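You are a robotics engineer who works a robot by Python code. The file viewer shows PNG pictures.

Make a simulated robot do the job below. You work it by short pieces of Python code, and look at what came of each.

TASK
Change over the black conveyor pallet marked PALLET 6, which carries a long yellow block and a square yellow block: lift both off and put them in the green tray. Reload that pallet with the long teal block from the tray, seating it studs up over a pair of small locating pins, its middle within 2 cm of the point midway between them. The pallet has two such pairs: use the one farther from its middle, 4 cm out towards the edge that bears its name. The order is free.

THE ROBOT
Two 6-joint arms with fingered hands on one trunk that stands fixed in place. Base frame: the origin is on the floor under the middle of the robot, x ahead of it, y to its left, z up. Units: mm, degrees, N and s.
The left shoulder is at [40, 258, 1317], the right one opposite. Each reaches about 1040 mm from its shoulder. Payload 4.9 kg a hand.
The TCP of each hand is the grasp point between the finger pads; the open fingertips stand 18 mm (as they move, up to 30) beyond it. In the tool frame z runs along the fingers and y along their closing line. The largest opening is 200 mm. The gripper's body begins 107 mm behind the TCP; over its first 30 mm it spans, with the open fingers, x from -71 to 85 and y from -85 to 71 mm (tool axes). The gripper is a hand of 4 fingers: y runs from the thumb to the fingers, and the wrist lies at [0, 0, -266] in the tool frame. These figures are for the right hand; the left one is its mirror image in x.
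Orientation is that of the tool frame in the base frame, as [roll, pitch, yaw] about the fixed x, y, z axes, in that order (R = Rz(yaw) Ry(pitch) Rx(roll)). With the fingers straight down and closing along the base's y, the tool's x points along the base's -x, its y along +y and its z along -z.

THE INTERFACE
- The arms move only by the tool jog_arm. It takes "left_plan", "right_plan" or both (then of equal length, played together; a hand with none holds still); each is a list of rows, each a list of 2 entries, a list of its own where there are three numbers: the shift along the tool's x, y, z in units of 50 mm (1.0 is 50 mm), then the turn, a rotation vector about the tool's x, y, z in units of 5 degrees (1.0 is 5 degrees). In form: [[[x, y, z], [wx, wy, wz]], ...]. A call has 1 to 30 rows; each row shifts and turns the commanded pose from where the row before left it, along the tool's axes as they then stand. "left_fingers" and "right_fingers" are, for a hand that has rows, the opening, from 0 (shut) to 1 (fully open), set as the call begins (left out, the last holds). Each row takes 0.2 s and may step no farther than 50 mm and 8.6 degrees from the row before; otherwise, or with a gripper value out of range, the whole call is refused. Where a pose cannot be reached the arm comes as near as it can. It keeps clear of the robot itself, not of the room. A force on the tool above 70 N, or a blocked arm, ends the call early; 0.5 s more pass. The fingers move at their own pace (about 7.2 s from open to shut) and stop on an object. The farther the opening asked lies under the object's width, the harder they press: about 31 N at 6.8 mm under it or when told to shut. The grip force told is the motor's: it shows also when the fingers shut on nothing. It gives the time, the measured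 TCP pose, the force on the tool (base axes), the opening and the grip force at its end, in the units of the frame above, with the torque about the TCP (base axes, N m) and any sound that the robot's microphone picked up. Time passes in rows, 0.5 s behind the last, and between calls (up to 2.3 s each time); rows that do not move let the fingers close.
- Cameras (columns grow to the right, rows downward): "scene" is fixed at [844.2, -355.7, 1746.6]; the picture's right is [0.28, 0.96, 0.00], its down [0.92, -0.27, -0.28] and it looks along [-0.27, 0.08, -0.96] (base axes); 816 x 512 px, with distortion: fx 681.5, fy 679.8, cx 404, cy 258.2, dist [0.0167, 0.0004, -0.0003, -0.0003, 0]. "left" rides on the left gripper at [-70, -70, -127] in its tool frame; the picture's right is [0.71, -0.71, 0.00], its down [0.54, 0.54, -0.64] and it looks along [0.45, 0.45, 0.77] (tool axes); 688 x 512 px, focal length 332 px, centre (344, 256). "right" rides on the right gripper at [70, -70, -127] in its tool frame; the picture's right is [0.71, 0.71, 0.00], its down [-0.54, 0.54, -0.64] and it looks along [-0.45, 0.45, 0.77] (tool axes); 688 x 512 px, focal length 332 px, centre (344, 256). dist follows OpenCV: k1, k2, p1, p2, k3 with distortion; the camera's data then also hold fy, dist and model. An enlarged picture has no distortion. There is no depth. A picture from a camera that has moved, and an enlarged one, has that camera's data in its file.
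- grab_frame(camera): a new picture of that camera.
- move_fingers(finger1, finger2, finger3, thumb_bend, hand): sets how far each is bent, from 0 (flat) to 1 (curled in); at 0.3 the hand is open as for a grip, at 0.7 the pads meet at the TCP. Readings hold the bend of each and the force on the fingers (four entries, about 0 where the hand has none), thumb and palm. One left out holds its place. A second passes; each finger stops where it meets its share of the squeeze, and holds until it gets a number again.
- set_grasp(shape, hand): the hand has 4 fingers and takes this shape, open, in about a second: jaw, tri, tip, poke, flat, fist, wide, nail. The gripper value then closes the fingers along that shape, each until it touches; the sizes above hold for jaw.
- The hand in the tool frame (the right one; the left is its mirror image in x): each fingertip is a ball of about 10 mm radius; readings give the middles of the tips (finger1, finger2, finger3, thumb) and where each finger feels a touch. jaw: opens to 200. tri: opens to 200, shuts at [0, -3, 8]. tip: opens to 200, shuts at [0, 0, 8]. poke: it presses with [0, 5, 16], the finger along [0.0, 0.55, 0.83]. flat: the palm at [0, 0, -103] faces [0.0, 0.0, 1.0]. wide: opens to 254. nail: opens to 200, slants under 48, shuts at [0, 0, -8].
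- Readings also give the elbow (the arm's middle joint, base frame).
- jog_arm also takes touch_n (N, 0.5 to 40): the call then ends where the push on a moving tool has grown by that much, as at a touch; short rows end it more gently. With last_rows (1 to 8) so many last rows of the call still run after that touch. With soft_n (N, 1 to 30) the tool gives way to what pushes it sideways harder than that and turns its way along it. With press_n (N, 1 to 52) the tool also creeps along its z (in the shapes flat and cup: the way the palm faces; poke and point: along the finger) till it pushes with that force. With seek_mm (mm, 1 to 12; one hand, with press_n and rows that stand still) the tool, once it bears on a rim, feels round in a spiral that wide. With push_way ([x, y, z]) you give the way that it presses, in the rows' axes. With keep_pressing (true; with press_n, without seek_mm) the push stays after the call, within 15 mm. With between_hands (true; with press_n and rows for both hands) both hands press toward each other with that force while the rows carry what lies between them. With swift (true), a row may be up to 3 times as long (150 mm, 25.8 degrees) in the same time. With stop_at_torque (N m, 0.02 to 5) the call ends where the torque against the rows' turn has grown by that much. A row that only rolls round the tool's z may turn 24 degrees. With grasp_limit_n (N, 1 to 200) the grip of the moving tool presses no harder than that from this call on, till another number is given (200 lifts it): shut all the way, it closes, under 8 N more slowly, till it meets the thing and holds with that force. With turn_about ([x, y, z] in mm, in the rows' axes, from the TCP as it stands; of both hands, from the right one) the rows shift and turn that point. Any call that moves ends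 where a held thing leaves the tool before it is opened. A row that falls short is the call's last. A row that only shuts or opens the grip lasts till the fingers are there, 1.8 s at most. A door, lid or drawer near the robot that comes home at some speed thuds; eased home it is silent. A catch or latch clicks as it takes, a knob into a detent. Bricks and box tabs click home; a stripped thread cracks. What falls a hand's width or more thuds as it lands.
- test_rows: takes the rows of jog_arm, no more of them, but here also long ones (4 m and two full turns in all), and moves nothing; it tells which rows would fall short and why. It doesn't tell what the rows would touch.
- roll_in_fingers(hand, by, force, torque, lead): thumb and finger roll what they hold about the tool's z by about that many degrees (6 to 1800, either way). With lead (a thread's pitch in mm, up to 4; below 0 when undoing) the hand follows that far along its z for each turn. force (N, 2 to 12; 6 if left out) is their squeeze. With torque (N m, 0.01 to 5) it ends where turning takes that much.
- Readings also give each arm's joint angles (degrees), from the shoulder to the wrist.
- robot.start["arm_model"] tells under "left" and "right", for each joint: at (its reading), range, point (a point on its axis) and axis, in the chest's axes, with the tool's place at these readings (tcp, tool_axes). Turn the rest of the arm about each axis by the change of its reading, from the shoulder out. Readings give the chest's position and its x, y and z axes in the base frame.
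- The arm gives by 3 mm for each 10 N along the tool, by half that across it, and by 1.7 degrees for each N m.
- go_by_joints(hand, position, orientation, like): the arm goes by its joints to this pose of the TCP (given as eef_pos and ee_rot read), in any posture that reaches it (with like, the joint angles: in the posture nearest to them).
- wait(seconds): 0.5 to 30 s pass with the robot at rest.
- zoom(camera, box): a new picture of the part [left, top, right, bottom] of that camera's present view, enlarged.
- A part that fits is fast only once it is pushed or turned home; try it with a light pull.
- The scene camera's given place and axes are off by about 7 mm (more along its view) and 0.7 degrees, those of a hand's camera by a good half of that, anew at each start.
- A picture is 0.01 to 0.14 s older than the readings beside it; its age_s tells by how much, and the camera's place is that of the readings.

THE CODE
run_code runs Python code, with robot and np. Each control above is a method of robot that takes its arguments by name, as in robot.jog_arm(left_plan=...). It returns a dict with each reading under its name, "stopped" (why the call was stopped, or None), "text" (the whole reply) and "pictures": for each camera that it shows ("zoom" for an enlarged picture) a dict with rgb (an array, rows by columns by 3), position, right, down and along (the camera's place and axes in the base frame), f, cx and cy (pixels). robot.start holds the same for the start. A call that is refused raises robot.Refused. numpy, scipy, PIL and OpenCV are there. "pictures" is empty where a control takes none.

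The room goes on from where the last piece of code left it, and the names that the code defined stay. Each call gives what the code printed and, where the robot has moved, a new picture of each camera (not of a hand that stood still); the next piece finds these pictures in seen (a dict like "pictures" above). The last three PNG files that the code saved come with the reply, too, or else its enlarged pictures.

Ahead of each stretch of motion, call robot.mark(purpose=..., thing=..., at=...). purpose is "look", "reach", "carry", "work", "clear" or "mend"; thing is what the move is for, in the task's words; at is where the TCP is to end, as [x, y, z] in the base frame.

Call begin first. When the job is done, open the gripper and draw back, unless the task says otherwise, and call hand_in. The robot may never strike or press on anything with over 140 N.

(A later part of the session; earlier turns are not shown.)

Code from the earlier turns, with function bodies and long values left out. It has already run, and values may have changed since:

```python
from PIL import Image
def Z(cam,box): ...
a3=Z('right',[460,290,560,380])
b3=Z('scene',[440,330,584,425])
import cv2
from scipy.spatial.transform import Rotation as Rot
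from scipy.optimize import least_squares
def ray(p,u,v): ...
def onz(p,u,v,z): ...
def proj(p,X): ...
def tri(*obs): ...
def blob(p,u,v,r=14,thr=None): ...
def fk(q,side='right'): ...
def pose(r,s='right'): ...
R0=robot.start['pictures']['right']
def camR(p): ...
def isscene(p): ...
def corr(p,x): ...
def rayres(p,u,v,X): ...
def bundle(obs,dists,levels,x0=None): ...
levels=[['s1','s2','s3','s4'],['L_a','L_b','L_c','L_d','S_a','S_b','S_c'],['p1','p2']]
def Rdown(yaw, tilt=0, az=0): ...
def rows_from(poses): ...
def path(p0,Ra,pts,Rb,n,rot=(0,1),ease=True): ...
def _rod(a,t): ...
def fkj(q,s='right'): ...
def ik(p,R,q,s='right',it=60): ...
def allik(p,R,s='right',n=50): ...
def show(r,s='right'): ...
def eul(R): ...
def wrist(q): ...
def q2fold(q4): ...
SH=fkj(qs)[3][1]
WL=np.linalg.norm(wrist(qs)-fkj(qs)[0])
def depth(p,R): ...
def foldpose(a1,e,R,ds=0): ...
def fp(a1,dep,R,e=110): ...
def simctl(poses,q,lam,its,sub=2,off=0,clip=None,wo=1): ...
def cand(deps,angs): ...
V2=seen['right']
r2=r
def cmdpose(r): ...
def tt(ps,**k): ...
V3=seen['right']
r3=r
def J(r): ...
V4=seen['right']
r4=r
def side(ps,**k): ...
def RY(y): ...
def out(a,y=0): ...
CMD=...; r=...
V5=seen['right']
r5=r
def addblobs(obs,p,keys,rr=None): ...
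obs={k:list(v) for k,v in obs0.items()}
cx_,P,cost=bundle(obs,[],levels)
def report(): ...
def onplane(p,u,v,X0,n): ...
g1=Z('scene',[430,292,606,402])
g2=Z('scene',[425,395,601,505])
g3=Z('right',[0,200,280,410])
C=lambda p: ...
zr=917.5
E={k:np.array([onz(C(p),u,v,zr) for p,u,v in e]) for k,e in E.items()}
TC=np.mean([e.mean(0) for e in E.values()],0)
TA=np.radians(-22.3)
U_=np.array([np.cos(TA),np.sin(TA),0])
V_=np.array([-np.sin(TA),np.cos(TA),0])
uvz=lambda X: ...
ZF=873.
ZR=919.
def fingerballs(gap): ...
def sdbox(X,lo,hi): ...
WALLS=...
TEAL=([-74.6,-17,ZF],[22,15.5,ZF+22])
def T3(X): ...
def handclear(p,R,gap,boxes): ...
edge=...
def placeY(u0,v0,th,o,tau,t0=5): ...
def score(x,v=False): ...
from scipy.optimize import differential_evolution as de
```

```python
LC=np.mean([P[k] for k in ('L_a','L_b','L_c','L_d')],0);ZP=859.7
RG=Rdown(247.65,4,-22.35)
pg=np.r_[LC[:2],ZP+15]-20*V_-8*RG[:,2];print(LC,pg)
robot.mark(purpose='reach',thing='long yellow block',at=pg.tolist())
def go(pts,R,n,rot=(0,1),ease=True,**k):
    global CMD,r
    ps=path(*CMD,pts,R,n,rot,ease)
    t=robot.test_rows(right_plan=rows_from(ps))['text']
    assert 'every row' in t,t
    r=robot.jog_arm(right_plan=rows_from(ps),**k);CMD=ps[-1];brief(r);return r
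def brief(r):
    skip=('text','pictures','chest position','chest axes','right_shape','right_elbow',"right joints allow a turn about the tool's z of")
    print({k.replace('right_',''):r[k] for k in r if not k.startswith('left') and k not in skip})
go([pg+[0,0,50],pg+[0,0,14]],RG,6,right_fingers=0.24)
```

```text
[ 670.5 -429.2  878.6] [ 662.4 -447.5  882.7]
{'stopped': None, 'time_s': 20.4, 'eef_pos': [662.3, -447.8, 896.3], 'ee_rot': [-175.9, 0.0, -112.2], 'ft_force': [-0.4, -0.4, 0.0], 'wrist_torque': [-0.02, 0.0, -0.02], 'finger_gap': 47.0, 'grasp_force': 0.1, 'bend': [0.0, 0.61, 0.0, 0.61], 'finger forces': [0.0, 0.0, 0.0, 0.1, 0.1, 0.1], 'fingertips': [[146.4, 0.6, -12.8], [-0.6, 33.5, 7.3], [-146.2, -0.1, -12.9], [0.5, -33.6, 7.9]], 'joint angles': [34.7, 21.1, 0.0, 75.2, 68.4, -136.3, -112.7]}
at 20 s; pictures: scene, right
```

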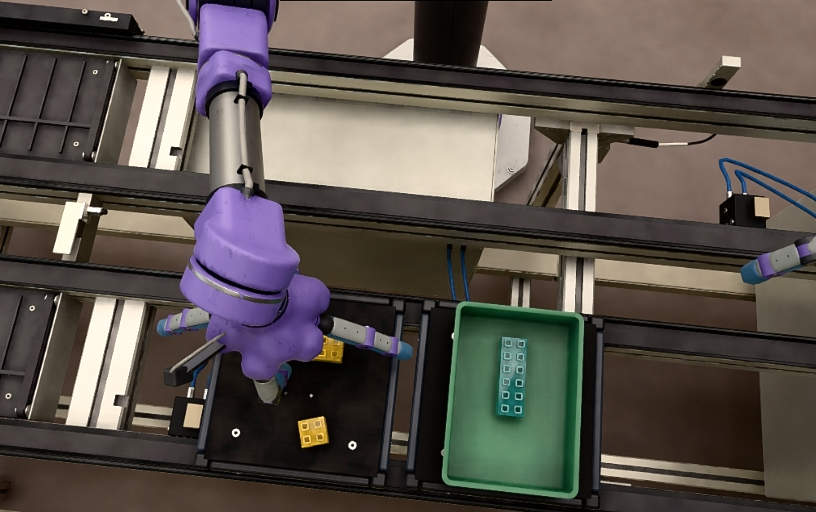

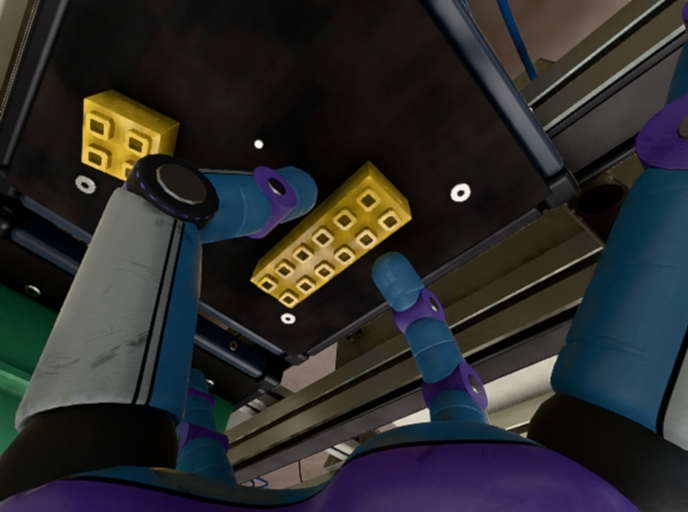

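```python
V6=seen['right'];r6=r
d6=Z('right',[220,120,500,330]);d6b=Z('right',[50,75,230,210])
addblobs(obs,d6,['s1','s2','p1']);addblobs(obs,d6b,['s4'])
cx_,P,cost=bundle(obs,[],levels);report()
def blockpts(c,R,nx=6):
    # c: middle of the underside; R columns: long, wide, up
    L=nx*8-0.1;W=15.9
    top=[[L,W,19.1],[L,-W,19.1],[-L,-W,19.1],[-L,W,19.1]];bot=[[a,b,0] for a,b,_ in top]
    st=[[(i-(nx-1)/2)*16,j,23.5] for i in range(nx) for j in (-8,8)]
    return [c+np.array(a)@R.T for a in (top,bot,st)]
def overlay(p,blocks=(),pts=(),name='ov.png'):
    im=p['rgb'].copy();c=C(p)
    I=lambda X:tuple(int(round(a)) for a in proj(c,X))
    for top,bot,st in blocks:
        for i in range(4):
            cv2.line(im,I(top[i]),I(top[i-1]),(255,0,0),1);cv2.line(im,I(bot[i]),I(bot[i-1]),(255,0,255),1);cv2.line(im,I(top[i]),I(bot[i]),(255,0,0),1)
        for s in st: cv2.circle(im,I(s),2,(255,0,0),-1)
    for X in pts: cv2.circle(im,I(X),2,(0,255,0),-1)
    Image.fromarray(im).save(name)
RZ=lambda a:Rot.from_euler('z',a,degrees=True).as_matrix()
LC=np.mean([P[k] for k in ('L_a','L_b','L_c','L_d')],0)
p_,R_=pose(r)
overlay(d6,[blockpts(LC-[0,0,19.1],RZ(67.65))],[p_+R_@np.array(t) for t in r['right_fingertips'][1::2]]+[P['s1'],P['s2'],P['p1']])
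```

```text
s1 [589.2 176.8] [-7.4  2.2]
p1 [96.9 58.1] [-6.   2.3]
s4 [136.8 415.8] [-2.2  4. ]
[3.64, -6.23, 6.21, 0.26, 0.28, -0.11, -3.19, -2.63, 2.16, 0.12, 0.07, 0.45] 38.66584769094823
s1 [ 613.3 -482.8  859.6] [0.1, 0.8, 0.1, 0.3, 0.5, 0.7, 0.9]
s2 [ 668.9 -347.2  859.7] [0.3, 0.5, 0.4]
s3 [ 749.1 -538.5  859.7] [0.3, 0.1, 0.3, 0.1, 0.3]
s4 [ 804.7 -403.   859.5] [0.1, 1.5, 1.1, 0.6, 0.9, 0.4]
p1 [ 719.5 -466.5  864.4] [0.1, 0.2, 0.1, 0.3, 0.4, 0.8, 0.8]
p2 [ 731.6 -436.9  864.4] [0.1, 0.4, 0.2, 0.1, 0.5, 0.8]
L_a [ 637.6 -467.5  878.3] [0.3, 0.6, 0.5, 1.0, 0.4]
L_b [ 674.3 -378.6  878.4] [0.1, 0.3, 0.1, 0.4]
L_c [ 667.2 -479.5  878.4] [0.1, 0.1, 0.3, 0.6, 0.3]
L_d [ 703.6 -390.5  878.4] [0.2, 0.1, 0.4, 0.4, 0.4]
S_a [ 759.1 -458.4  878.4] [0.2, 0.2]
S_b [ 761.9 -427.2  878.4] [0.3, 0.2, 0.5, 0.6]
S_c [ 790.8 -461.3  878.5] [0.3, 0.2, 0.5, 0.2]
T_b [ 743.1 -156.9  893.3] [0.0, 0.0]
T_s1 [ 741.5 -181.8  895.9] [0.1, 0.1]
T_s2 [ 747.4 -166.7  897.1] [0.1, 0.1]
s1 s2 146.6 67.7
s3 s4 146.5 67.7
s1 s3 146.9 -22.3
s2 s4 146.8 -22.3
p1 p2 32.1 67.8
L_a L_b 96.1 67.6
L_a L_c 31.9 -22.2
S_a S_b 31.4 85.0
at 20 s; pictures: ov.png
```

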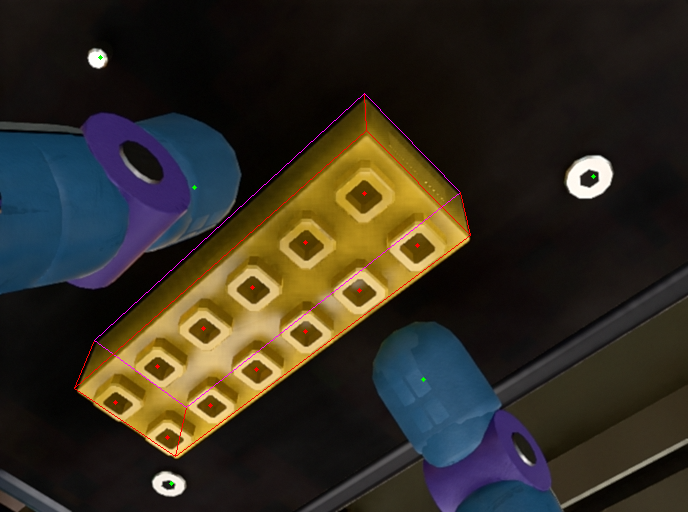

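```python
go([pg],RG,3,ease=False,touch_n=4)
if not r['stopped']:
    r=robot.jog_arm(right_plan=[[[0,0,0],[0,0,0]]],right_fingers=0,grasp_limit_n=14);brief(r)
    d7=Z('right',[220,120,500,330]);p_,R_=pose(r)
    overlay(d7,[blockpts(LC-[0,0,19.1],RZ(67.65))],[p_+R_@np.array(t) for t in r['right_fingertips'][1::2]]+[P['s1'],P['s2'],P['p1']])
```

```text
{'stopped': None, 'time_s': 21.4, 'eef_pos': [662.3, -447.6, 883.9], 'ee_rot': [-175.9, 0.0, -112.2], 'ft_force': [0.2, 0.1, 0.5], 'wrist_torque': [0.02, 0.0, 0.05], 'finger_gap': 47.1, 'grasp_force': 0.1, 'bend': [0.0, 0.61, 0.0, 0.61], 'finger forces': [0.0, 0.8, 0.1, 0.1, 0.0, 0.0], 'fingertips': [[146.4, 0.6, -12.8], [-0.6, 33.5, 7.3], [-146.2, -0.1, -12.9], [0.5, -33.6, 7.9]], 'touch': [None, [-1.4, 31.3, 18.2], None, None], 'joint angles': [34.1, 20.8, 0.0, 74.3, 66.1, -133.5, -114.9]}
{'stopped': None, 'time_s': 22.9, 'eef_pos': [662.4, -447.9, 883.8], 'ee_rot': [-175.8, 0.0, -112.2], 'ft_force': [-0.1, -0.1, 0.9], 'mean force': [-0.01, 0.26, 0.19], 'wrist_torque': [-0.03, -0.01, -0.01], 'finger_gap': 29.2, 'grasp_force': 14.0, 'bend': [0.13, 0.65, 0.13, 0.64], 'finger forces': [0.0, 12.2, 0.0, 0.0, 12.1, 0.0], 'fingertips': [[133.3, -0.1, -4.0], [-0.1, 23.7, 6.4], [-133.8, 0.3, -3.8], [0.0, -21.8, 6.9]], 'touch': [None, [0.2, 16.8, 7.6], None, [0.4, -14.5, 7.2]], 'joint angles': [34.0, 20.8, 0.0, 74.4, 66.1, -133.3, -114.9]}
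at 23 s; pictures: scene, right, ov.png
```

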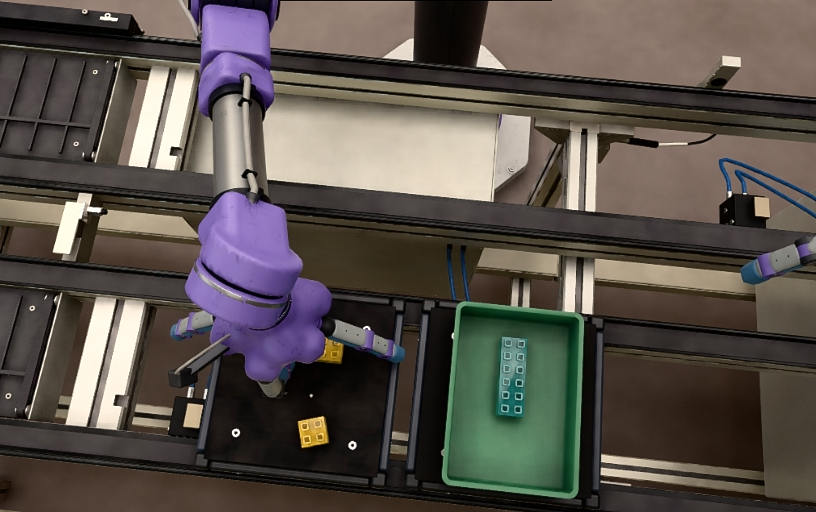

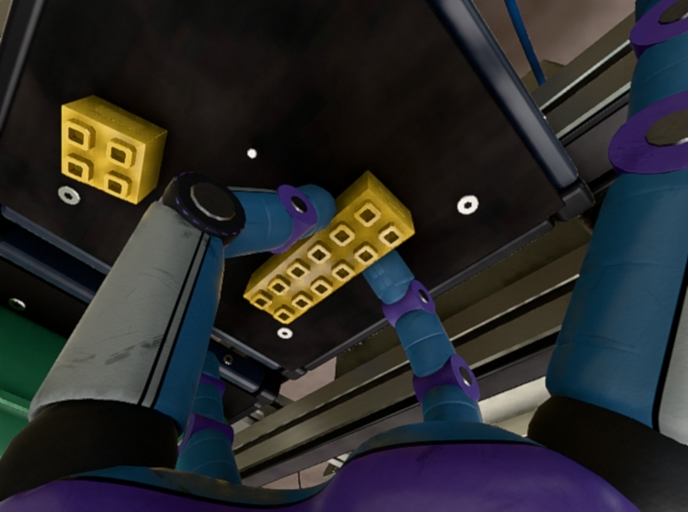

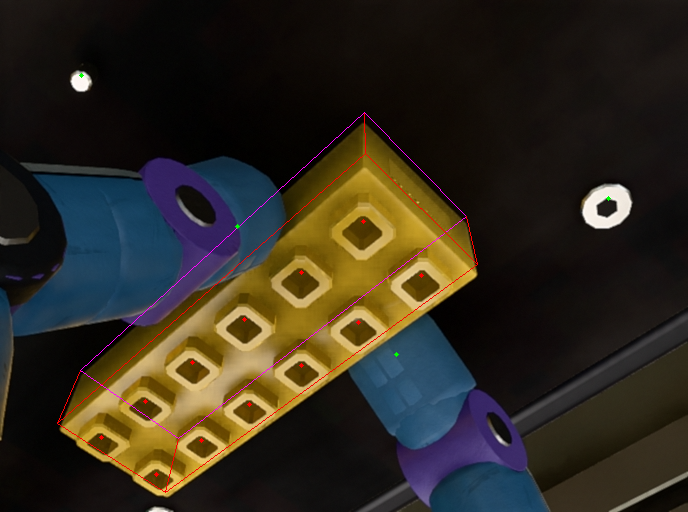

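```python
r7=r;PG_L=CMD
robot.mark(purpose='carry',thing='long yellow block',at=[832,-247,899])
ps=[CMD]+[(pg+[0,0,h],RG) for h in (3,8,16,30,45,55)]
r=robot.jog_arm(right_plan=rows_from(ps));CMD=ps[-1];brief(r);r8=r
d8=Z('right',[220,60,500,330]);p_,R_=pose(r)
overlay(d8,[blockpts(LC-[0,0,19.1-55],RZ(67.65))],[P['s1'],P['s2'],P['p1']]+[np.r_[LC[:2],864.4]+s*16*V_ for s in (1,-1)])
```

```text
{'stopped': None, 'time_s': 24.6, 'eef_pos': [662.2, -447.1, 937.8], 'ee_rot': [-175.8, -0.1, -112.1], 'ft_force': [1.0, -0.9, 0.3], 'wrist_torque': [-0.04, 0.0, 0.0], 'finger_gap': 29.2, 'grasp_force': 14.0, 'bend': [0.26, 0.65, 0.26, 0.64], 'finger forces': [0.1, 12.2, 0.0, 0.0, 12.2, 0.0], 'fingertips': [[115.8, -0.1, 5.5], [-0.1, 23.7, 6.4], [-116.0, -0.2, 6.3], [0.0, -21.8, 6.9]], 'touch': [None, [-0.4, 17.1, 7.3], None, [-0.6, -14.8, 6.4]], 'joint angles': [36.9, 21.8, 0.0, 77.9, 76.0, -145.5, -105.3]}
at 25 s; pictures: scene, right, ov.png
```

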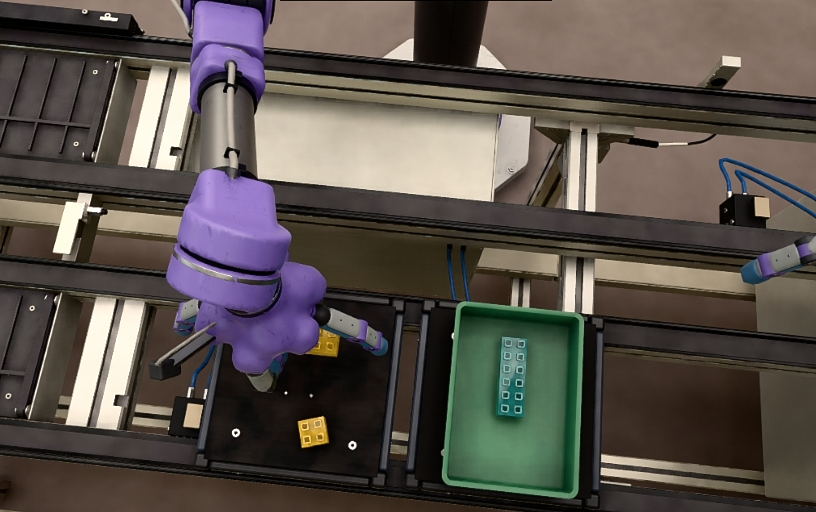

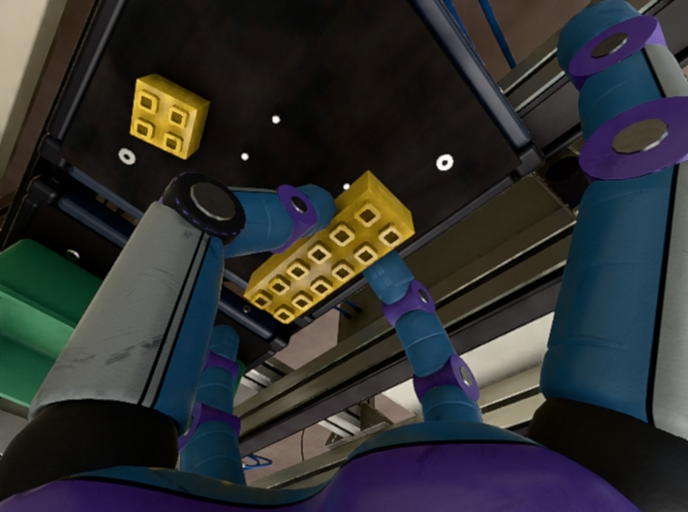

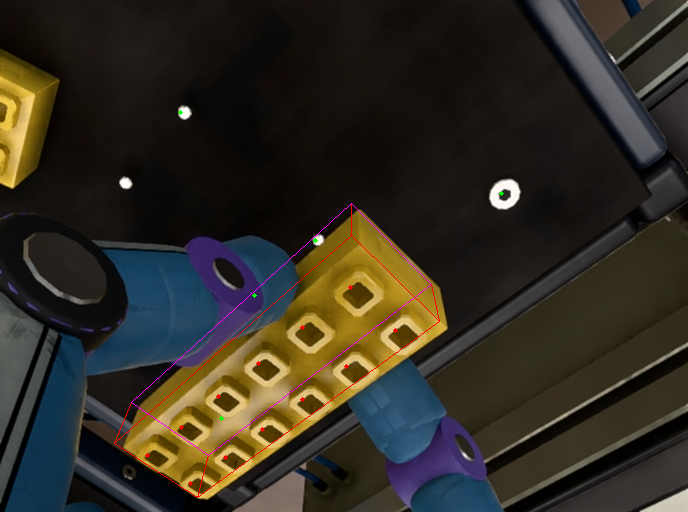

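```python
r=robot.move_fingers(finger1=0,finger3=0,hand='right');brief(r)
```

```text
{'stopped': None, 'time_s': 25.5, 'eef_pos': [662.4, -446.9, 937.7], 'ee_rot': [-175.9, -0.1, -112.1], 'ft_force': [0.9, -0.8, 0.7], 'mean force': [-0.2, 0.07, -0.17], 'wrist_torque': [-0.02, 0.01, -0.01], 'finger_gap': 116.8, 'grasp_force': 12.1, 'bend': [0.17, 0.65, 0.17, 0.64], 'finger forces': [0.0, 12.2, 0.0, 0.0, 12.2, 0.0], 'fingertips': [[130.1, -0.8, -1.7], [-0.1, 23.7, 6.4], [-129.7, -0.2, -1.5], [0.0, -21.8, 6.9]], 'touch': [None, [-0.2, 16.9, 8.4], None, [-0.2, -15.5, 7.5]], 'joint angles': [36.9, 21.8, 0.0, 77.8, 76.0, -145.5, -105.3]}
at 26 s; pictures: scene, right
```

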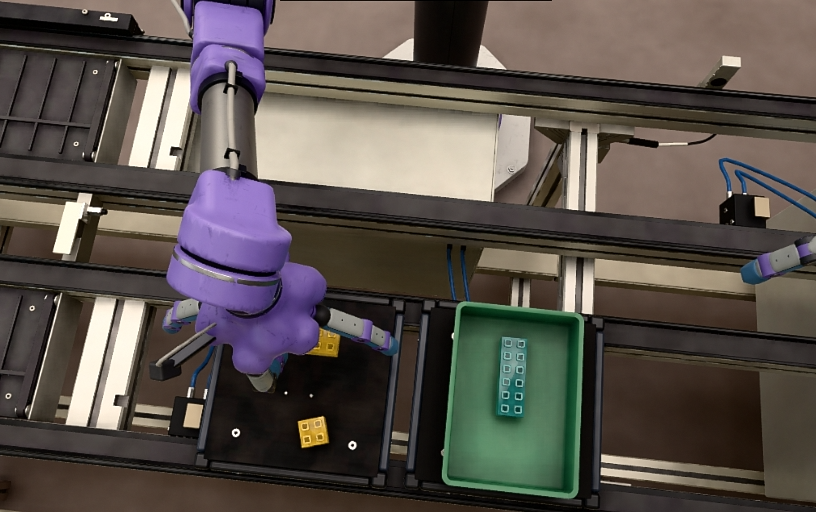

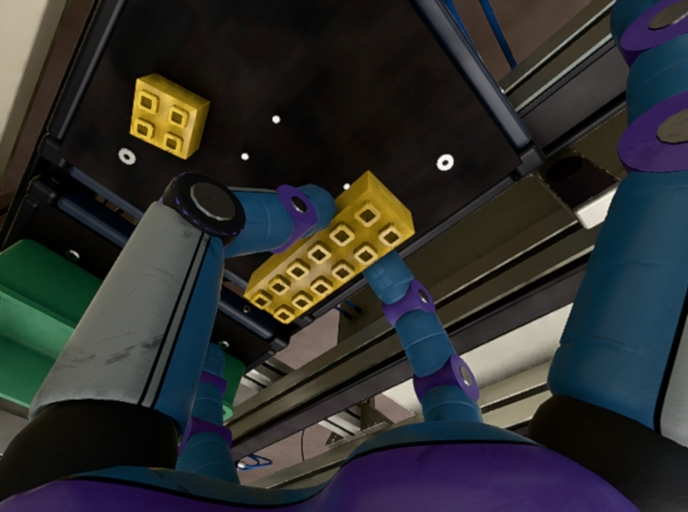

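```python
ZF=873.5
xY=[46.5,-15,0,-20,13];score(xY,True)
pY,RYt,_=placeY(*xY,t0=4)
robot.mark(purpose='carry',thing='long yellow block',at=pY.tolist())
go([[670,-440,972],[800,-285,975],pY+[0,0,58]],RYt,12)
r9=r;V9=seen['right'];S9=seen['scene']
```

```text
[ 46.5 -15.    0.  -20.   13. ] hand [ 4.4 50.9 10.  23.5 16.2 23.4 31.9  6.5  6.6] block [ 40.2 130.5  39.    9.   36.7   6.   36.    6. ] reach 755 [ 832.7 -247.3  897.9]
{'stopped': None, 'time_s': 28.3, 'eef_pos': [831.5, -246.1, 957.2], 'ee_rot': [-167.2, -0.3, -112.2], 'ft_force': [-0.8, -0.4, -0.3], 'wrist_torque': [0.0, 0.01, 0.01], 'finger_gap': 119.4, 'grasp_force': 12.1, 'bend': [0.15, 0.65, 0.15, 0.64], 'finger forces': [0.0, 12.2, 0.1, 0.1, 12.2, 0.1], 'fingertips': [[132.5, 0.0, -5.5], [-0.1, 23.7, 6.4], [-131.8, 0.1, -5.5], [0.0, -21.8, 6.9]], 'touch': [None, [-0.1, 17.2, 7.9], None, [0.0, -14.7, 6.4]], 'joint angles': [61.0, -2.9, 0.0, 41.0, 28.6, -109.9, -120.6]}
at 28 s; pictures: scene, right
```

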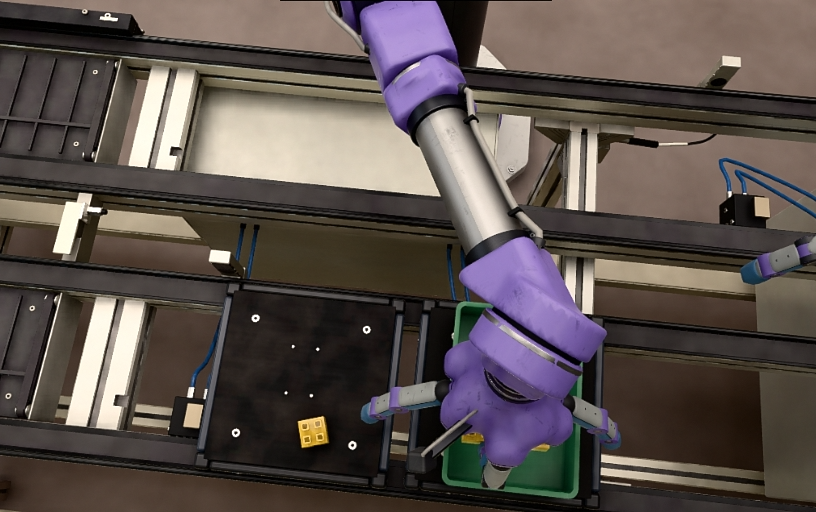

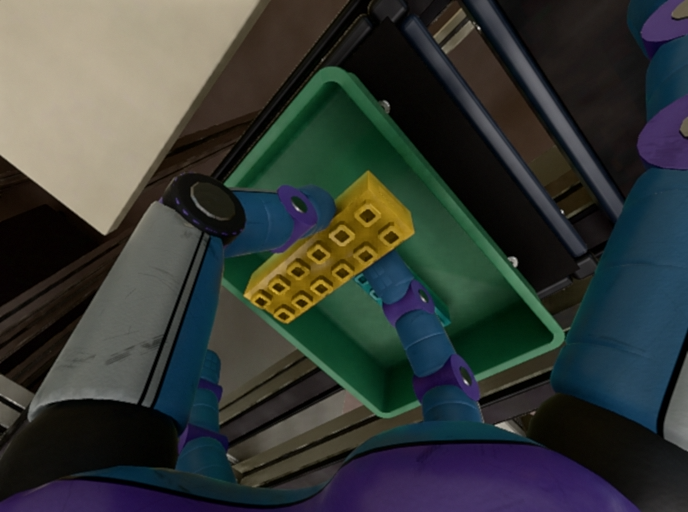

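```python
r=robot.move_fingers(finger1=0,finger3=0,hand='right');brief(r)
h1=Z('scene',[240,315,376,400])
for uv in [(276,466),(427,482)]+[tuple(proj(C(h1),np.r_[LC[:2],864.4]+s*16*V_)) for s in (-1,1)]:
    print(onz(C(h1),*blob(h1,*uv,20),864.4))
print(LC)
d9=Z('right',[160,50,660,425])
def rect(a,b,z): return np.array([TC+U_*a*i+V_*b*j+[0,0,z] for i,j in ((1,1),(1,-1),(-1,-1),(-1,1))])
TEc=np.array([781.9,-189.2,873.]);
overlay(d9,[blockpts(TEc,RZ(-21.7)),(rect(103,73,918),rect(98,69,873),[])])
```

```text
{'stopped': None, 'time_s': 29.2, 'eef_pos': [831.4, -246.4, 956.7], 'ee_rot': [-167.1, -0.2, -112.3], 'ft_force': [0.8, 0.4, -0.4], 'mean force': [-0.29, 0.11, -0.34], 'wrist_torque': [0.0, -0.01, 0.03], 'finger_gap': 127.8, 'grasp_force': 11.9, 'bend': [0.0, 0.65, 0.0, 0.64], 'finger forces': [0.1, 12.1, 0.0, 0.0, 12.0, 0.0], 'fingertips': [[139.8, -0.6, -10.2], [-0.1, 23.7, 6.4], [-139.9, -0.6, -10.1], [0.0, -21.8, 6.9]], 'touch': [None, [-0.2, 17.3, 7.3], None, [1.1, -15.2, 7.5]], 'joint angles': [60.8, -2.9, 0.0, 41.3, 28.7, -109.9, -120.7]}
[ 719.3 -466.6  864.4]
[ 731.6 -436.8  864.4]
[ 664.5 -444.1  864.4]
[ 676.7 -414.3  864.4]
[ 670.7 -429.   878.4]
at 29 s; pictures: scene, right, ov.png
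```

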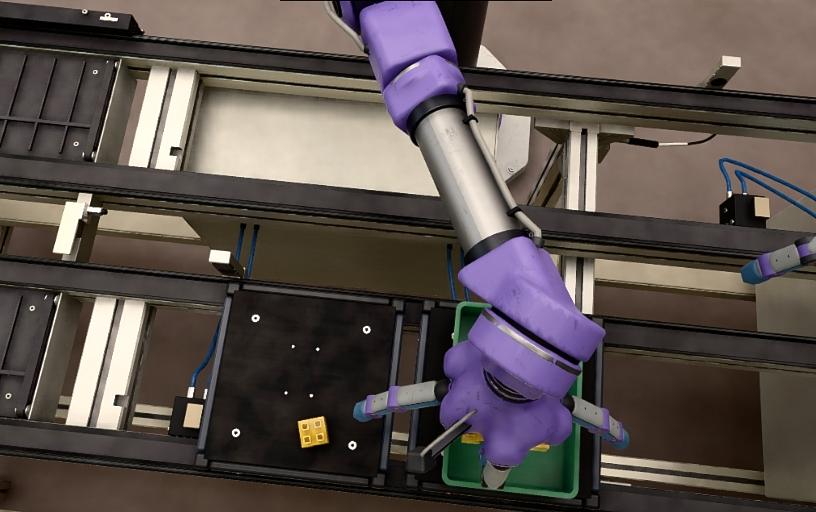

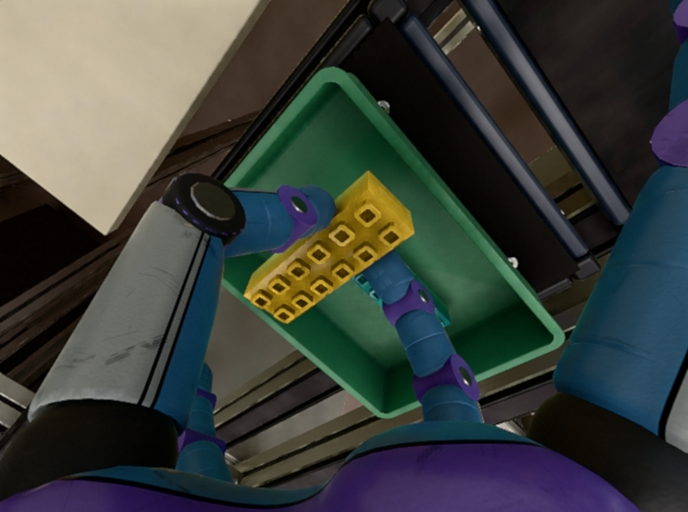

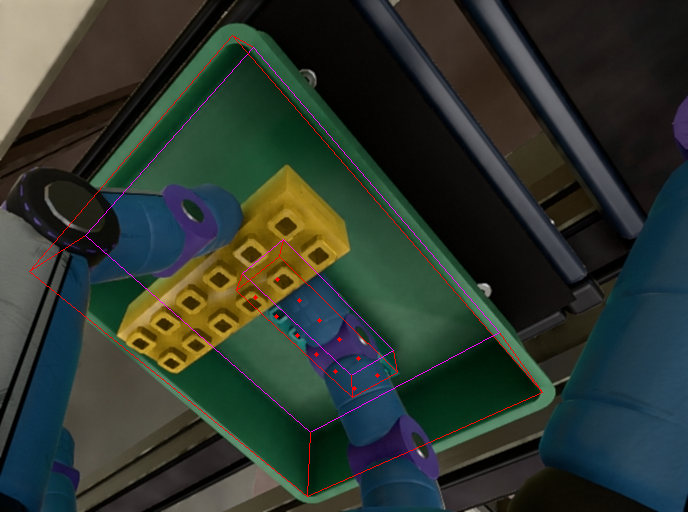

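```python
PIN=np.array([670.6,-429.2,864.4])
go([pY+[0,0,26]],RYt,4)
go([pY-[0,0,2]],RYt,8,ease=False,touch_n=2.5)
```

```text
{'stopped': None, 'time_s': 30.3, 'eef_pos': [831.8, -246.8, 924.4], 'ee_rot': [-167.2, -0.2, -112.2], 'ft_force': [0.1, 0.4, 0.0], 'wrist_torque': [-0.01, 0.02, 0.03], 'finger_gap': 127.9, 'grasp_force': 12.3, 'bend': [0.0, 0.65, 0.0, 0.64], 'finger forces': [0.0, 12.1, 0.1, 0.1, 12.1, 0.1], 'fingertips': [[139.8, -0.6, -10.2], [-0.1, 23.7, 6.4], [-139.9, -0.6, -10.1], [0.0, -21.8, 6.9]], 'touch': [None, [0.5, 17.1, 8.1], None, [0.7, -14.1, 7.1]], 'joint angles': [60.0, -2.8, 0.0, 38.2, 26.1, -104.6, -122.8]}
{'stopped': None, 'time_s': 32.3, 'eef_pos': [832.8, -246.4, 897.0], 'ee_rot': [-167.1, -0.2, -112.2], 'ft_force': [-0.2, -0.1, 0.2], 'wrist_torque': [0.02, -0.06, -0.02], 'finger_gap': 127.9, 'grasp_force': 11.6, 'bend': [0.0, 0.65, 0.0, 0.64], 'finger forces': [0.0, 12.2, 0.0, 0.0, 12.1, 0.0], 'fingertips': [[139.8, -0.6, -10.2], [-0.1, 23.7, 6.4], [-139.9, -0.6, -10.1], [0.0, -21.8, 6.9]], 'touch': [None, [0.0, 16.9, 8.4], None, [0.3, -15.1, 6.1]], 'joint angles': [59.5, -2.8, 0.0, 35.2, 23.8, -99.7, -124.7]}
at 32 s; pictures: scene, right
```

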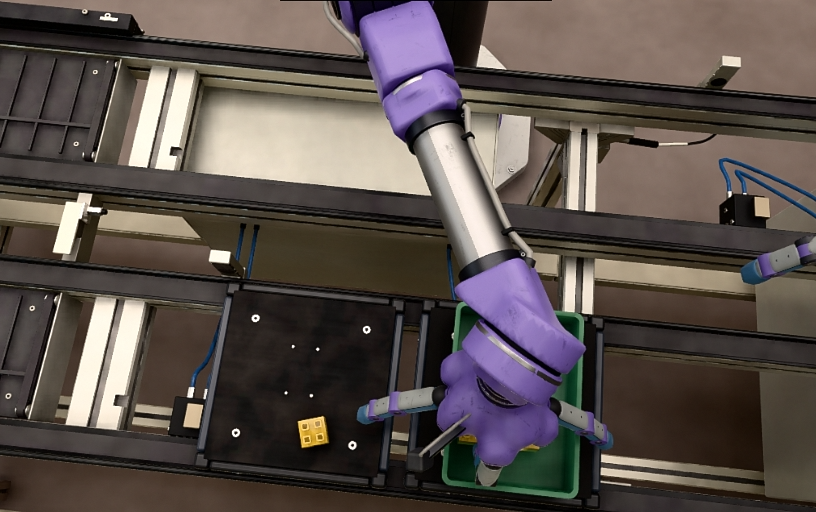

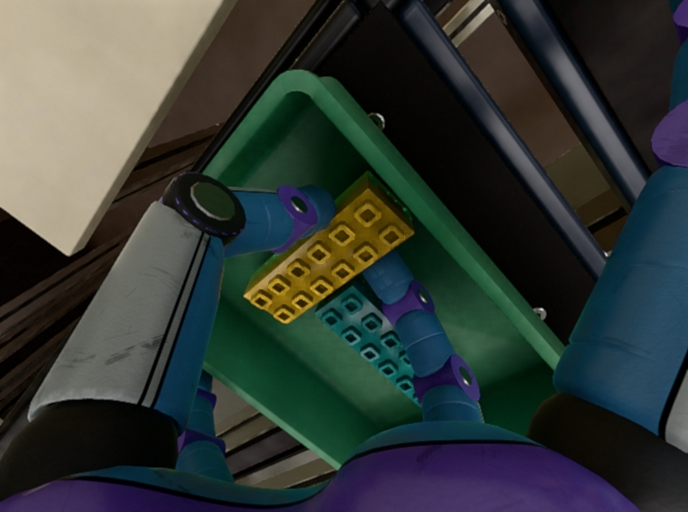

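```python
d10=Z('right',[290,270,470,405]);r10=r
overlay(d10,[blockpts(TEc,RZ(-21.7))])
```

```text
at 32 s; pictures: ov.png
```

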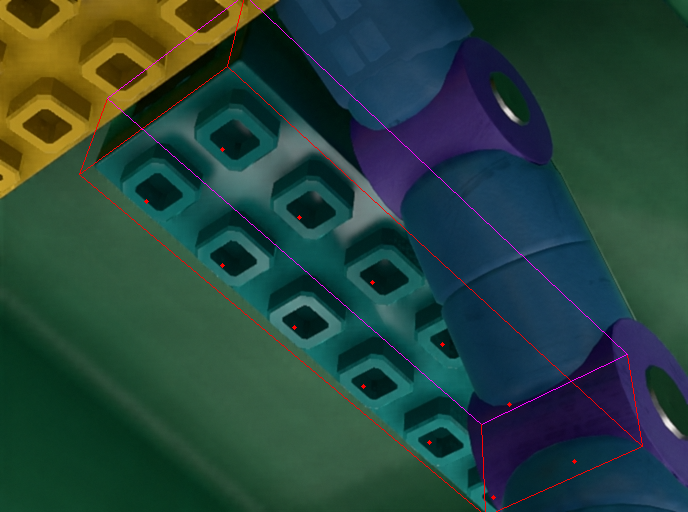

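```python
for a,b in [((369,420),(235,139)),((440,427),(157,192)),((372,348),(311,208)),((443,355),(233,258)),((446,284),(305,321)),((450,214),(374,382))]):
    print(tri((C(b3),*a),(C(d10),*b)))
go([pY-[0,0,9]],RYt,5,ease=False,touch_n=2)
```

```text
Traceback (most recent call last):
  File "code45", line 2
    for a,b in [((369,420),(235,139)),((440,427),(157,192)),((372,348),(311,208)),((443,355),(233,258)),((446,284),(305,321)),((450,214),(374,382))]):
                                                                                                                                                    ^
SyntaxError: unmatched ')'
at 32 s; pictures: none, as the robot has not moved
```

```python
for a,b in [((369,420),(235,139)),((440,427),(157,192)),((372,348),(311,208)),((443,355),(233,258)),((446,284),(305,321)),((450,214),(374,382))]:
    print(tri((C(b3),*a),(C(d10),*b)))
go([pY-[0,0,9]],RYt,5,ease=False,touch_n=2)
```

```text
(array([ 815.5, -211.4,  893.7]), [np.float64(0.8684811057896695), np.float64(0.8684811057897531)])
(array([ 821.5, -196.3,  893.8]), [np.float64(0.7749892681440202), np.float64(0.7749892681440426)])
(array([ 800.5, -205.7,  894.3]), [np.float64(0.7809700530805116), np.float64(0.7809700530802738)])
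(array([ 806.5, -190.6,  894.4]), [np.float64(0.8249602479420847), np.float64(0.82496024794223)])
(array([ 791.5, -184.9,  894.9]), [np.float64(0.8160851299916078), np.float64(0.8160851299914297)])
(array([ 776.6, -178.9,  895.4]), [np.float64(0.8930076544251045), np.float64(0.8930076544250781)])
{'stopped': "stopped in row 2 (right hand): the force on the tool changed by as much as was asked; the commanded pose now lies on the row's line, as far along as the tool got", 'time_s': 33.3, 'eef_pos': [831.9, -245.9, 895.5], 'ee_rot': [-167.1, -0.2, -112.3], 'ft_force': [-0.9, 0.7, -0.2], 'wrist_torque': [0.03, 0.0, -0.02], 'finger_gap': 127.9, 'grasp_force': 12.9, 'bend': [0.0, 0.65, 0.0, 0.64], 'finger forces': [0.0, 13.3, 0.0, 0.1, 12.7, 0.1], 'fingertips': [[139.8, -0.6, -10.2], [-0.1, 23.7, 6.4], [-139.9, -0.6, -10.1], [0.0, -21.8, 6.9]], 'touch': [None, [0.0, 17.1, 8.1], None, [-0.2, -16.0, 6.3]], 'joint angles': [59.5, -2.8, 0.0, 35.1, 23.8, -99.7, -124.7], 'stopped in row 2 (right hand)': "the force on the tool changed by as much as was asked; the commanded pose now lies on the row's line, as far along as the tool got"}
at 33 s; pictures: scene
```

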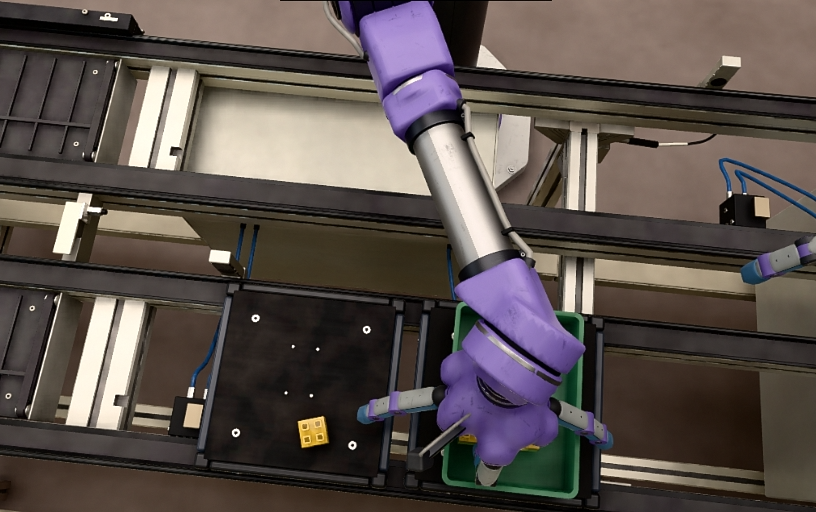

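```python
c=cmdpose(r);print(c[0],pY);CMD=(np.r_[pY[:2],c[0][2]],RYt)
robot.mark(purpose='clear',thing='long yellow block',at=(pY+[0,0,55]).tolist())
r=robot.move_fingers(finger2=0.625,thumb_bend=0.618,hand='right');brief(r)
```

```text
[ 831.7 -246.4  895.9] [ 832.5 -247.2  898.1]
{'stopped': None, 'time_s': 34.6, 'eef_pos': [831.8, -245.7, 896.0], 'ee_rot': [-167.3, -0.1, -112.3], 'ft_force': [0.0, -0.3, 0.5], 'mean force': [-0.15, 0.2, 0.64], 'wrist_torque': [0.01, 0.04, -0.01], 'finger_gap': 129.5, 'grasp_force': 0.0, 'bend': [0.0, 0.63, 0.0, 0.61], 'finger forces': [0.1, 0.5, 0.1, 0.0, 0.0, 0.0], 'fingertips': [[139.8, -0.6, -10.2], [0.0, 27.2, 7.6], [-139.9, -0.6, -10.1], [-0.1, -30.5, 6.9]], 'touch': [None, [-1.6, 26.5, 17.3], None, None], 'joint angles': [59.5, -2.8, 0.0, 35.1, 23.8, -99.7, -124.7]}
at 35 s; pictures: scene
```

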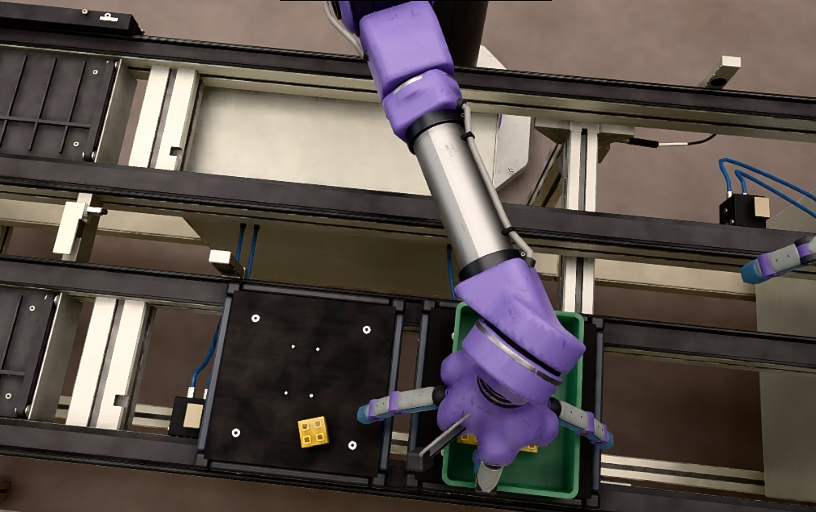

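```python
TEc=np.array([781.5,-189.0,871.]);TAz=-21.6;TU=RZ(TAz)[:,0]
def graspT(o,tau):
    R=Rdown(180+TAz,tau,TAz);return TEc+TU*o+[0,0,16]-7.3*R[:,2],R
YEL=([30,-64,871],[67,34,895])
for o,tau in ((0,12),(8,8),(12,7),(12,8),(16,6),(16,7),(20,5)):
    p,R=graspT(o,tau);h,zm=handclear(p,R,42,WALLS+[YEL]);print(o,tau,p,np.array(h),round(np.linalg.norm(p-R[:,2]*WL-SH)))
go([CMD[0]+[0,0,30],CMD[0]+[0,0,45],CMD[0]+[-4,3,60]],RYt,5)
```

```text
0 12 [ 780.1 -188.4  894.1] [ 9.2 26.1 -1.  -1.7 43.  17.5 18.4 46.3] 713
8 8 [ 788.  -191.6  894.2] [ 6.6 20.9 -0.7 -1.4 35.5 17.7 18.4 38.2] 735
12 7 [ 791.8 -193.1  894.2] [ 8.1 18.1 -0.6 -1.3 34.9 17.8 18.4 34.1] 743
12 8 [ 791.7 -193.   894.2] [ 9.4 17.7 -0.7 -1.3 36.9 17.7 18.4 34.2] 739
16 6 [ 795.7 -194.6  894.3] [ 9.8 15.7 -0.6 -1.2 35.  17.8 18.4 30.1] 750
16 7 [ 795.5 -194.6  894.2] [10.9 14.9 -0.6 -1.3 36.8 17.8 18.4 30.1] 746
20 5 [ 799.5 -196.1  894.3] [11.6 12.9 -0.5 -1.1 35.6 17.9 18.4 26.1] 757
{'stopped': None, 'time_s': 36.0, 'eef_pos': [828.2, -243.6, 954.7], 'ee_rot': [-166.8, 0.0, -112.3], 'ft_force': [1.0, 0.3, 0.2], 'wrist_torque': [0.01, -0.01, 0.03], 'finger_gap': 130.1, 'grasp_force': 0.2, 'bend': [0.0, 0.62, 0.0, 0.61], 'finger forces': [0.0, 0.0, 0.0, 0.0, 0.0, 0.1], 'fingertips': [[139.8, -0.6, -10.2], [0.2, 30.3, 8.6], [-139.9, -0.6, -10.1], [-0.1, -32.3, 8.1]], 'joint angles': [59.6, -3.2, 0.0, 43.5, 29.1, -111.2, -119.9]}
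at 36 s; pictures: scene, right
```

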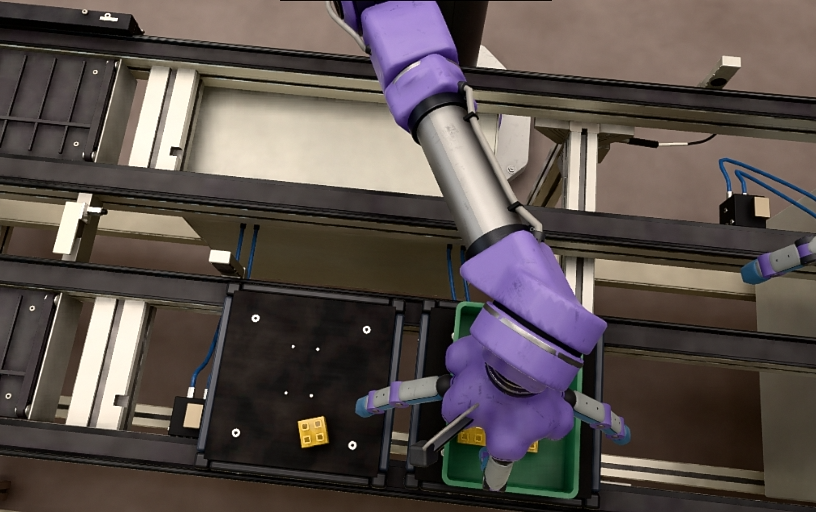

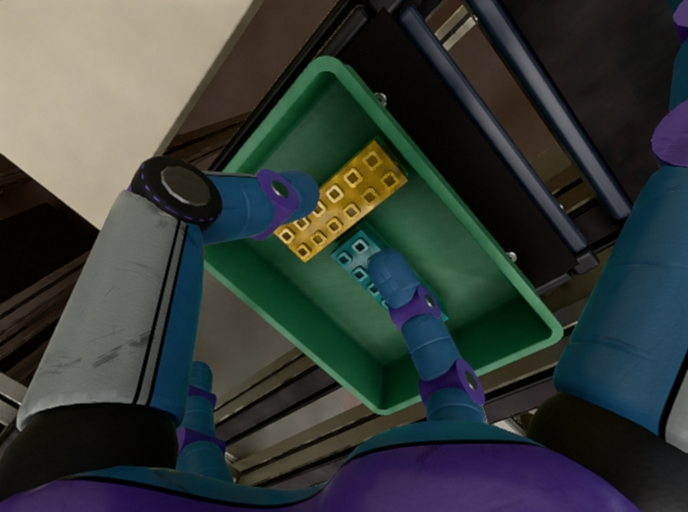

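```python
pTe,RTe=graspT(12,7.5)
robot.mark(purpose='reach',thing='long teal block',at=pTe.tolist())
go([pTe+[0,0,64],pTe+[0,0,48]],RTe,14,right_fingers=0.2)
r11=r;d11=Z('right',[150,90,510,360])
p_,R_=pose(r)
B=fingerballs(40)
overlay(d11,[blockpts(TEc,RZ(TAz)),(rect(103,73,918),rect(98,69,871),[])],[p_+R_@b[:3] for b in B if b[0]==0 and b[2]>-60])
```

```text
{'stopped': None, 'time_s': 39.0, 'eef_pos': [792.3, -192.2, 941.7], 'ee_rot': [179.9, 7.6, 158.4], 'ft_force': [0.4, 0.3, -0.3], 'wrist_torque': [-0.02, -0.05, 0.03], 'finger_gap': 40.1, 'grasp_force': 0.0, 'bend': [0.0, 0.62, 0.0, 0.62], 'finger forces': [0.1, 0.1, 0.1, 0.0, 0.0, 0.1], 'fingertips': [[145.8, -0.1, -13.5], [0.2, 30.3, 8.6], [-146.2, -0.4, -13.2], [0.0, -29.5, 8.7]], 'joint angles': [56.2, -6.7, 0.0, 48.0, 33.9, -120.4, -23.2]}
at 39 s; pictures: scene, right, ov.png
```

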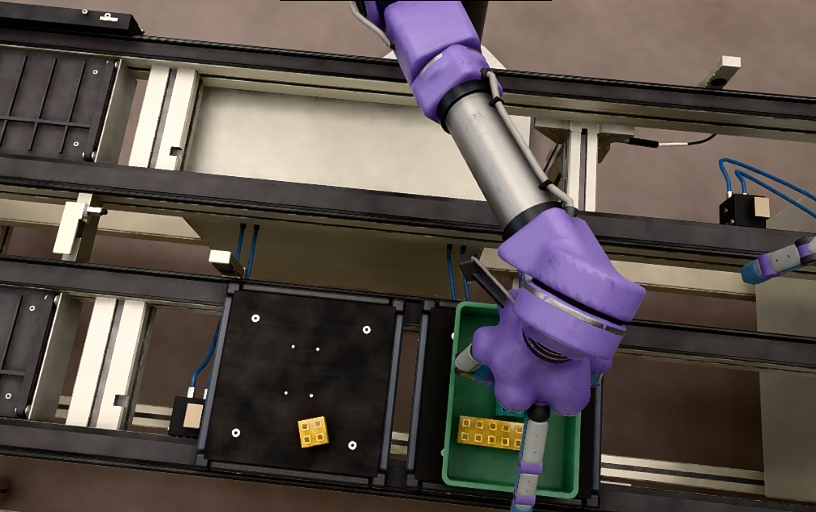

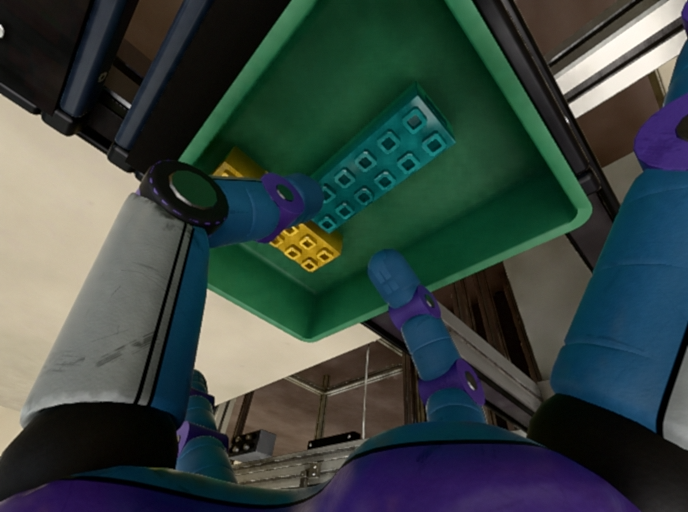

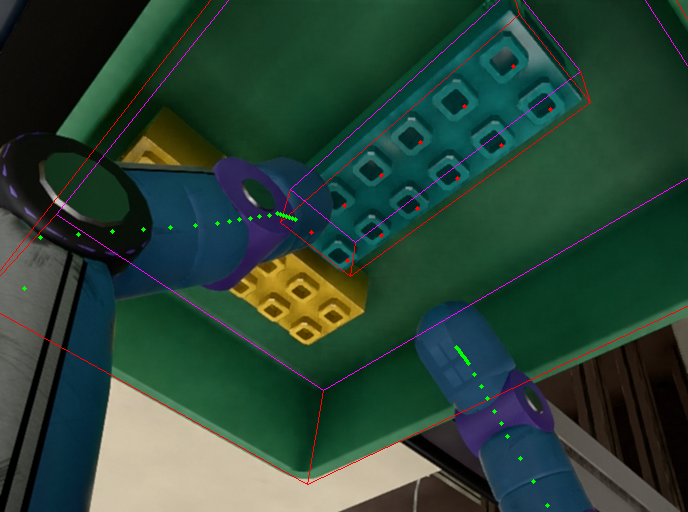

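```python
d12=Z('right',[290,75,490,240])
# the hand camera in the tool frame
a_=np.array([[1,1,0],[0,0,0],[-.4545,.4545,.766]],float);a_[0]/=np.linalg.norm(a_[0]);a_[2]/=np.linalg.norm(a_[2]);a_[1]=np.cross(a_[2],a_[0])
def incmd(p,ps):
    q={k:p[k] for k in('f','cx','cy','rgb')};q.update(position=ps[0]+ps[1]@np.array([70,-70,-127.]),right=ps[1]@a_[0],down=ps[1]@a_[1],along=ps[1]@a_[2]);return q
for V__,r_ in ((R0,robot.start),(V2,r2),(V3,r3),(V4,r4),(V5,r5),(V6,r6),(d7,r7),(d8,r8),(V9,r9),(d10,r10),(d11,r11)):
    p_,R_=pose(r_);print(R_.T@(V__['position']-p_),np.degrees(Rot.from_matrix(R_.T@camR(V__)@a_).as_rotvec()).round(2).tolist())
print(CMD[0],d12['position']-incmd(d12,CMD)['position'])
```

```text
[  70.   -71.5 -128.8] [-0.02, -0.08, -0.19]
[  70.4  -71.2 -125.8] [-0.05, -0.08, -0.01]
[  70.4  -71.  -127.1] [0.09, -0.09, 0.04]
[  67.3  -70.6 -128. ] [0.03, -0.01, -0.02]
[  70.7  -68.1 -128.9] [0.1, 0.13, 0.04]
[  69.4  -70.2 -127.1] [-0.04, 0.04, -0.2]
[  68.6  -68.9 -127. ] [-0.02, 0.19, -0.05]
[  71.5  -68.2 -127.7] [0.03, 0.02, -0.08]
[ 321.7   -3.3 -113.4] [-8.61, -0.21, -0.16]
[  71.2  -67.  -128.1] [0.08, -0.09, 0.07]
[  71.6  -70.9 -127.5] [0.1, -0.12, 0.1]
[ 791.8 -193.1  942.2] [-1.6  0.5 -0.5]
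at 39 s; pictures: 415_zoom.png
```

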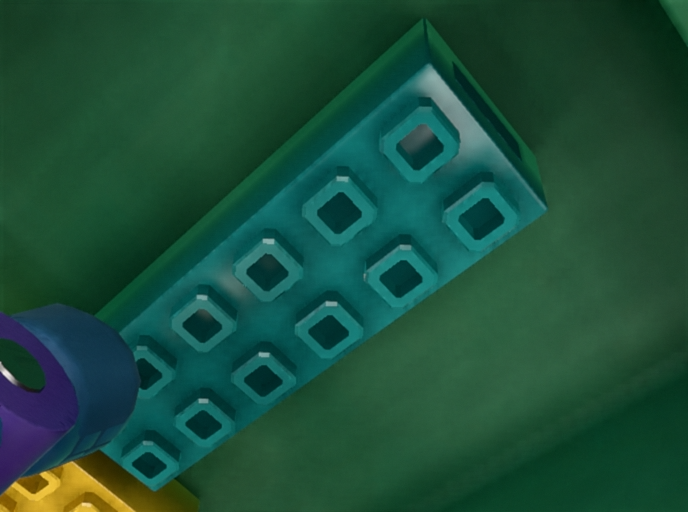

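```python
def pnp(cam,pts,c0,Rb0,level=False,zfix=None):
    M=np.array([m for m,_ in pts],float);UV=np.array([uv for _,uv in pts],float)
    def f(x):
        R=Rot.from_rotvec(np.radians(x[3:])).as_matrix()@Rb0
        e=(proj(cam,x[:3]+M@R.T)-UV).ravel()
        if level: e=np.r_[e,x[3:5]*30]
        if zfix is not None: e=np.r_[e,(x[2]-zfix)*30]
        return e
    s=least_squares(f,np.r_[c0,0,0,0]);R=Rot.from_rotvec(np.radians(s.x[3:])).as_matrix()@Rb0
    return s.x[:3],R,np.sqrt(np.mean(s.fun**2))
def studs(rowA,rowB,extra=()):
    # rows run from the camera's end (-long) on; rowA is on the thumb's side (-wide)
    o=[((-40+16*i,-8,23.6),uv) for i,uv in enumerate(rowA) if uv]+[((-40+16*i,8,23.6),uv) for i,uv in enumerate(rowB) if uv]
    return o+list(extra)
ptsT=studs([(419,146),(339,211),(267,270),(203,323)],[(481,218),(400,276),(328,329),(263,378),(203,422),(149,462)],[((-47.9,-15.9,19.1),(429,64)),((-47.9,15.9,19.1),(548,208)),((47.9,15.9,19.1),(154,491)),((-47.9,-15.9,0),(425,16))])
cam=C(incmd(d12,CMD))
for kw in ({},{'level':True},{'level':True,'zfix':871}):
    c,R,e=pnp(cam,ptsT,TEc,RZ(TAz),**kw);print(c,np.array(eul(R)),round(e,2),'tool',CMD[1].T@(c+R@[0,0,16]-CMD[0]))
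ptsY=studs([(362,235),(301,283),(244,328),(193,370),(145,407),(102,443)],[(421,287),(358,332),(301,374),(249,412),(201,446),(157,479)],[((-47.9,-15.9,19.1),(365,165)),((-47.9,15.9,19.1),(478,273)),((47.9,15.9,19.1),(166,496)),((-47.9,-15.9,0),(365,122))])
cam=C(incmd(d7,PG_L))
for kw in ({},{'level':True}):
    c,R,e=pnp(cam,ptsY,LC-[0,0,19],RZ(67.65),**kw);print(c,np.array(eul(R)),round(e,2),'tool',PG_L[1].T@(c+R@[0,0,14]-PG_L[0]))
```

```text
[ 781.8 -191.8  870.8] [  0.7   1.3 -21.9] 1.02 tool [16.6 -2.7 53.7]
[ 782.5 -192.   870.1] [  0.    0.  -22.3] 1.39 tool [16.3 -2.4 54.5]
[ 782.1 -192.2  871. ] [ -0.    0.  -22.3] 1.5 tool [16.4 -2.8 53.6]
[ 670.7 -428.7  859.2] [-0.1  0.9 67.5] 0.63 tool [-20.8   0.1   9.5]
[ 670.6 -427.8  858.4] [-0.   0.  67.2] 0.87 tool [-21.3   0.6  10.3]
at 39 s; pictures: none, as the robot has not moved
```

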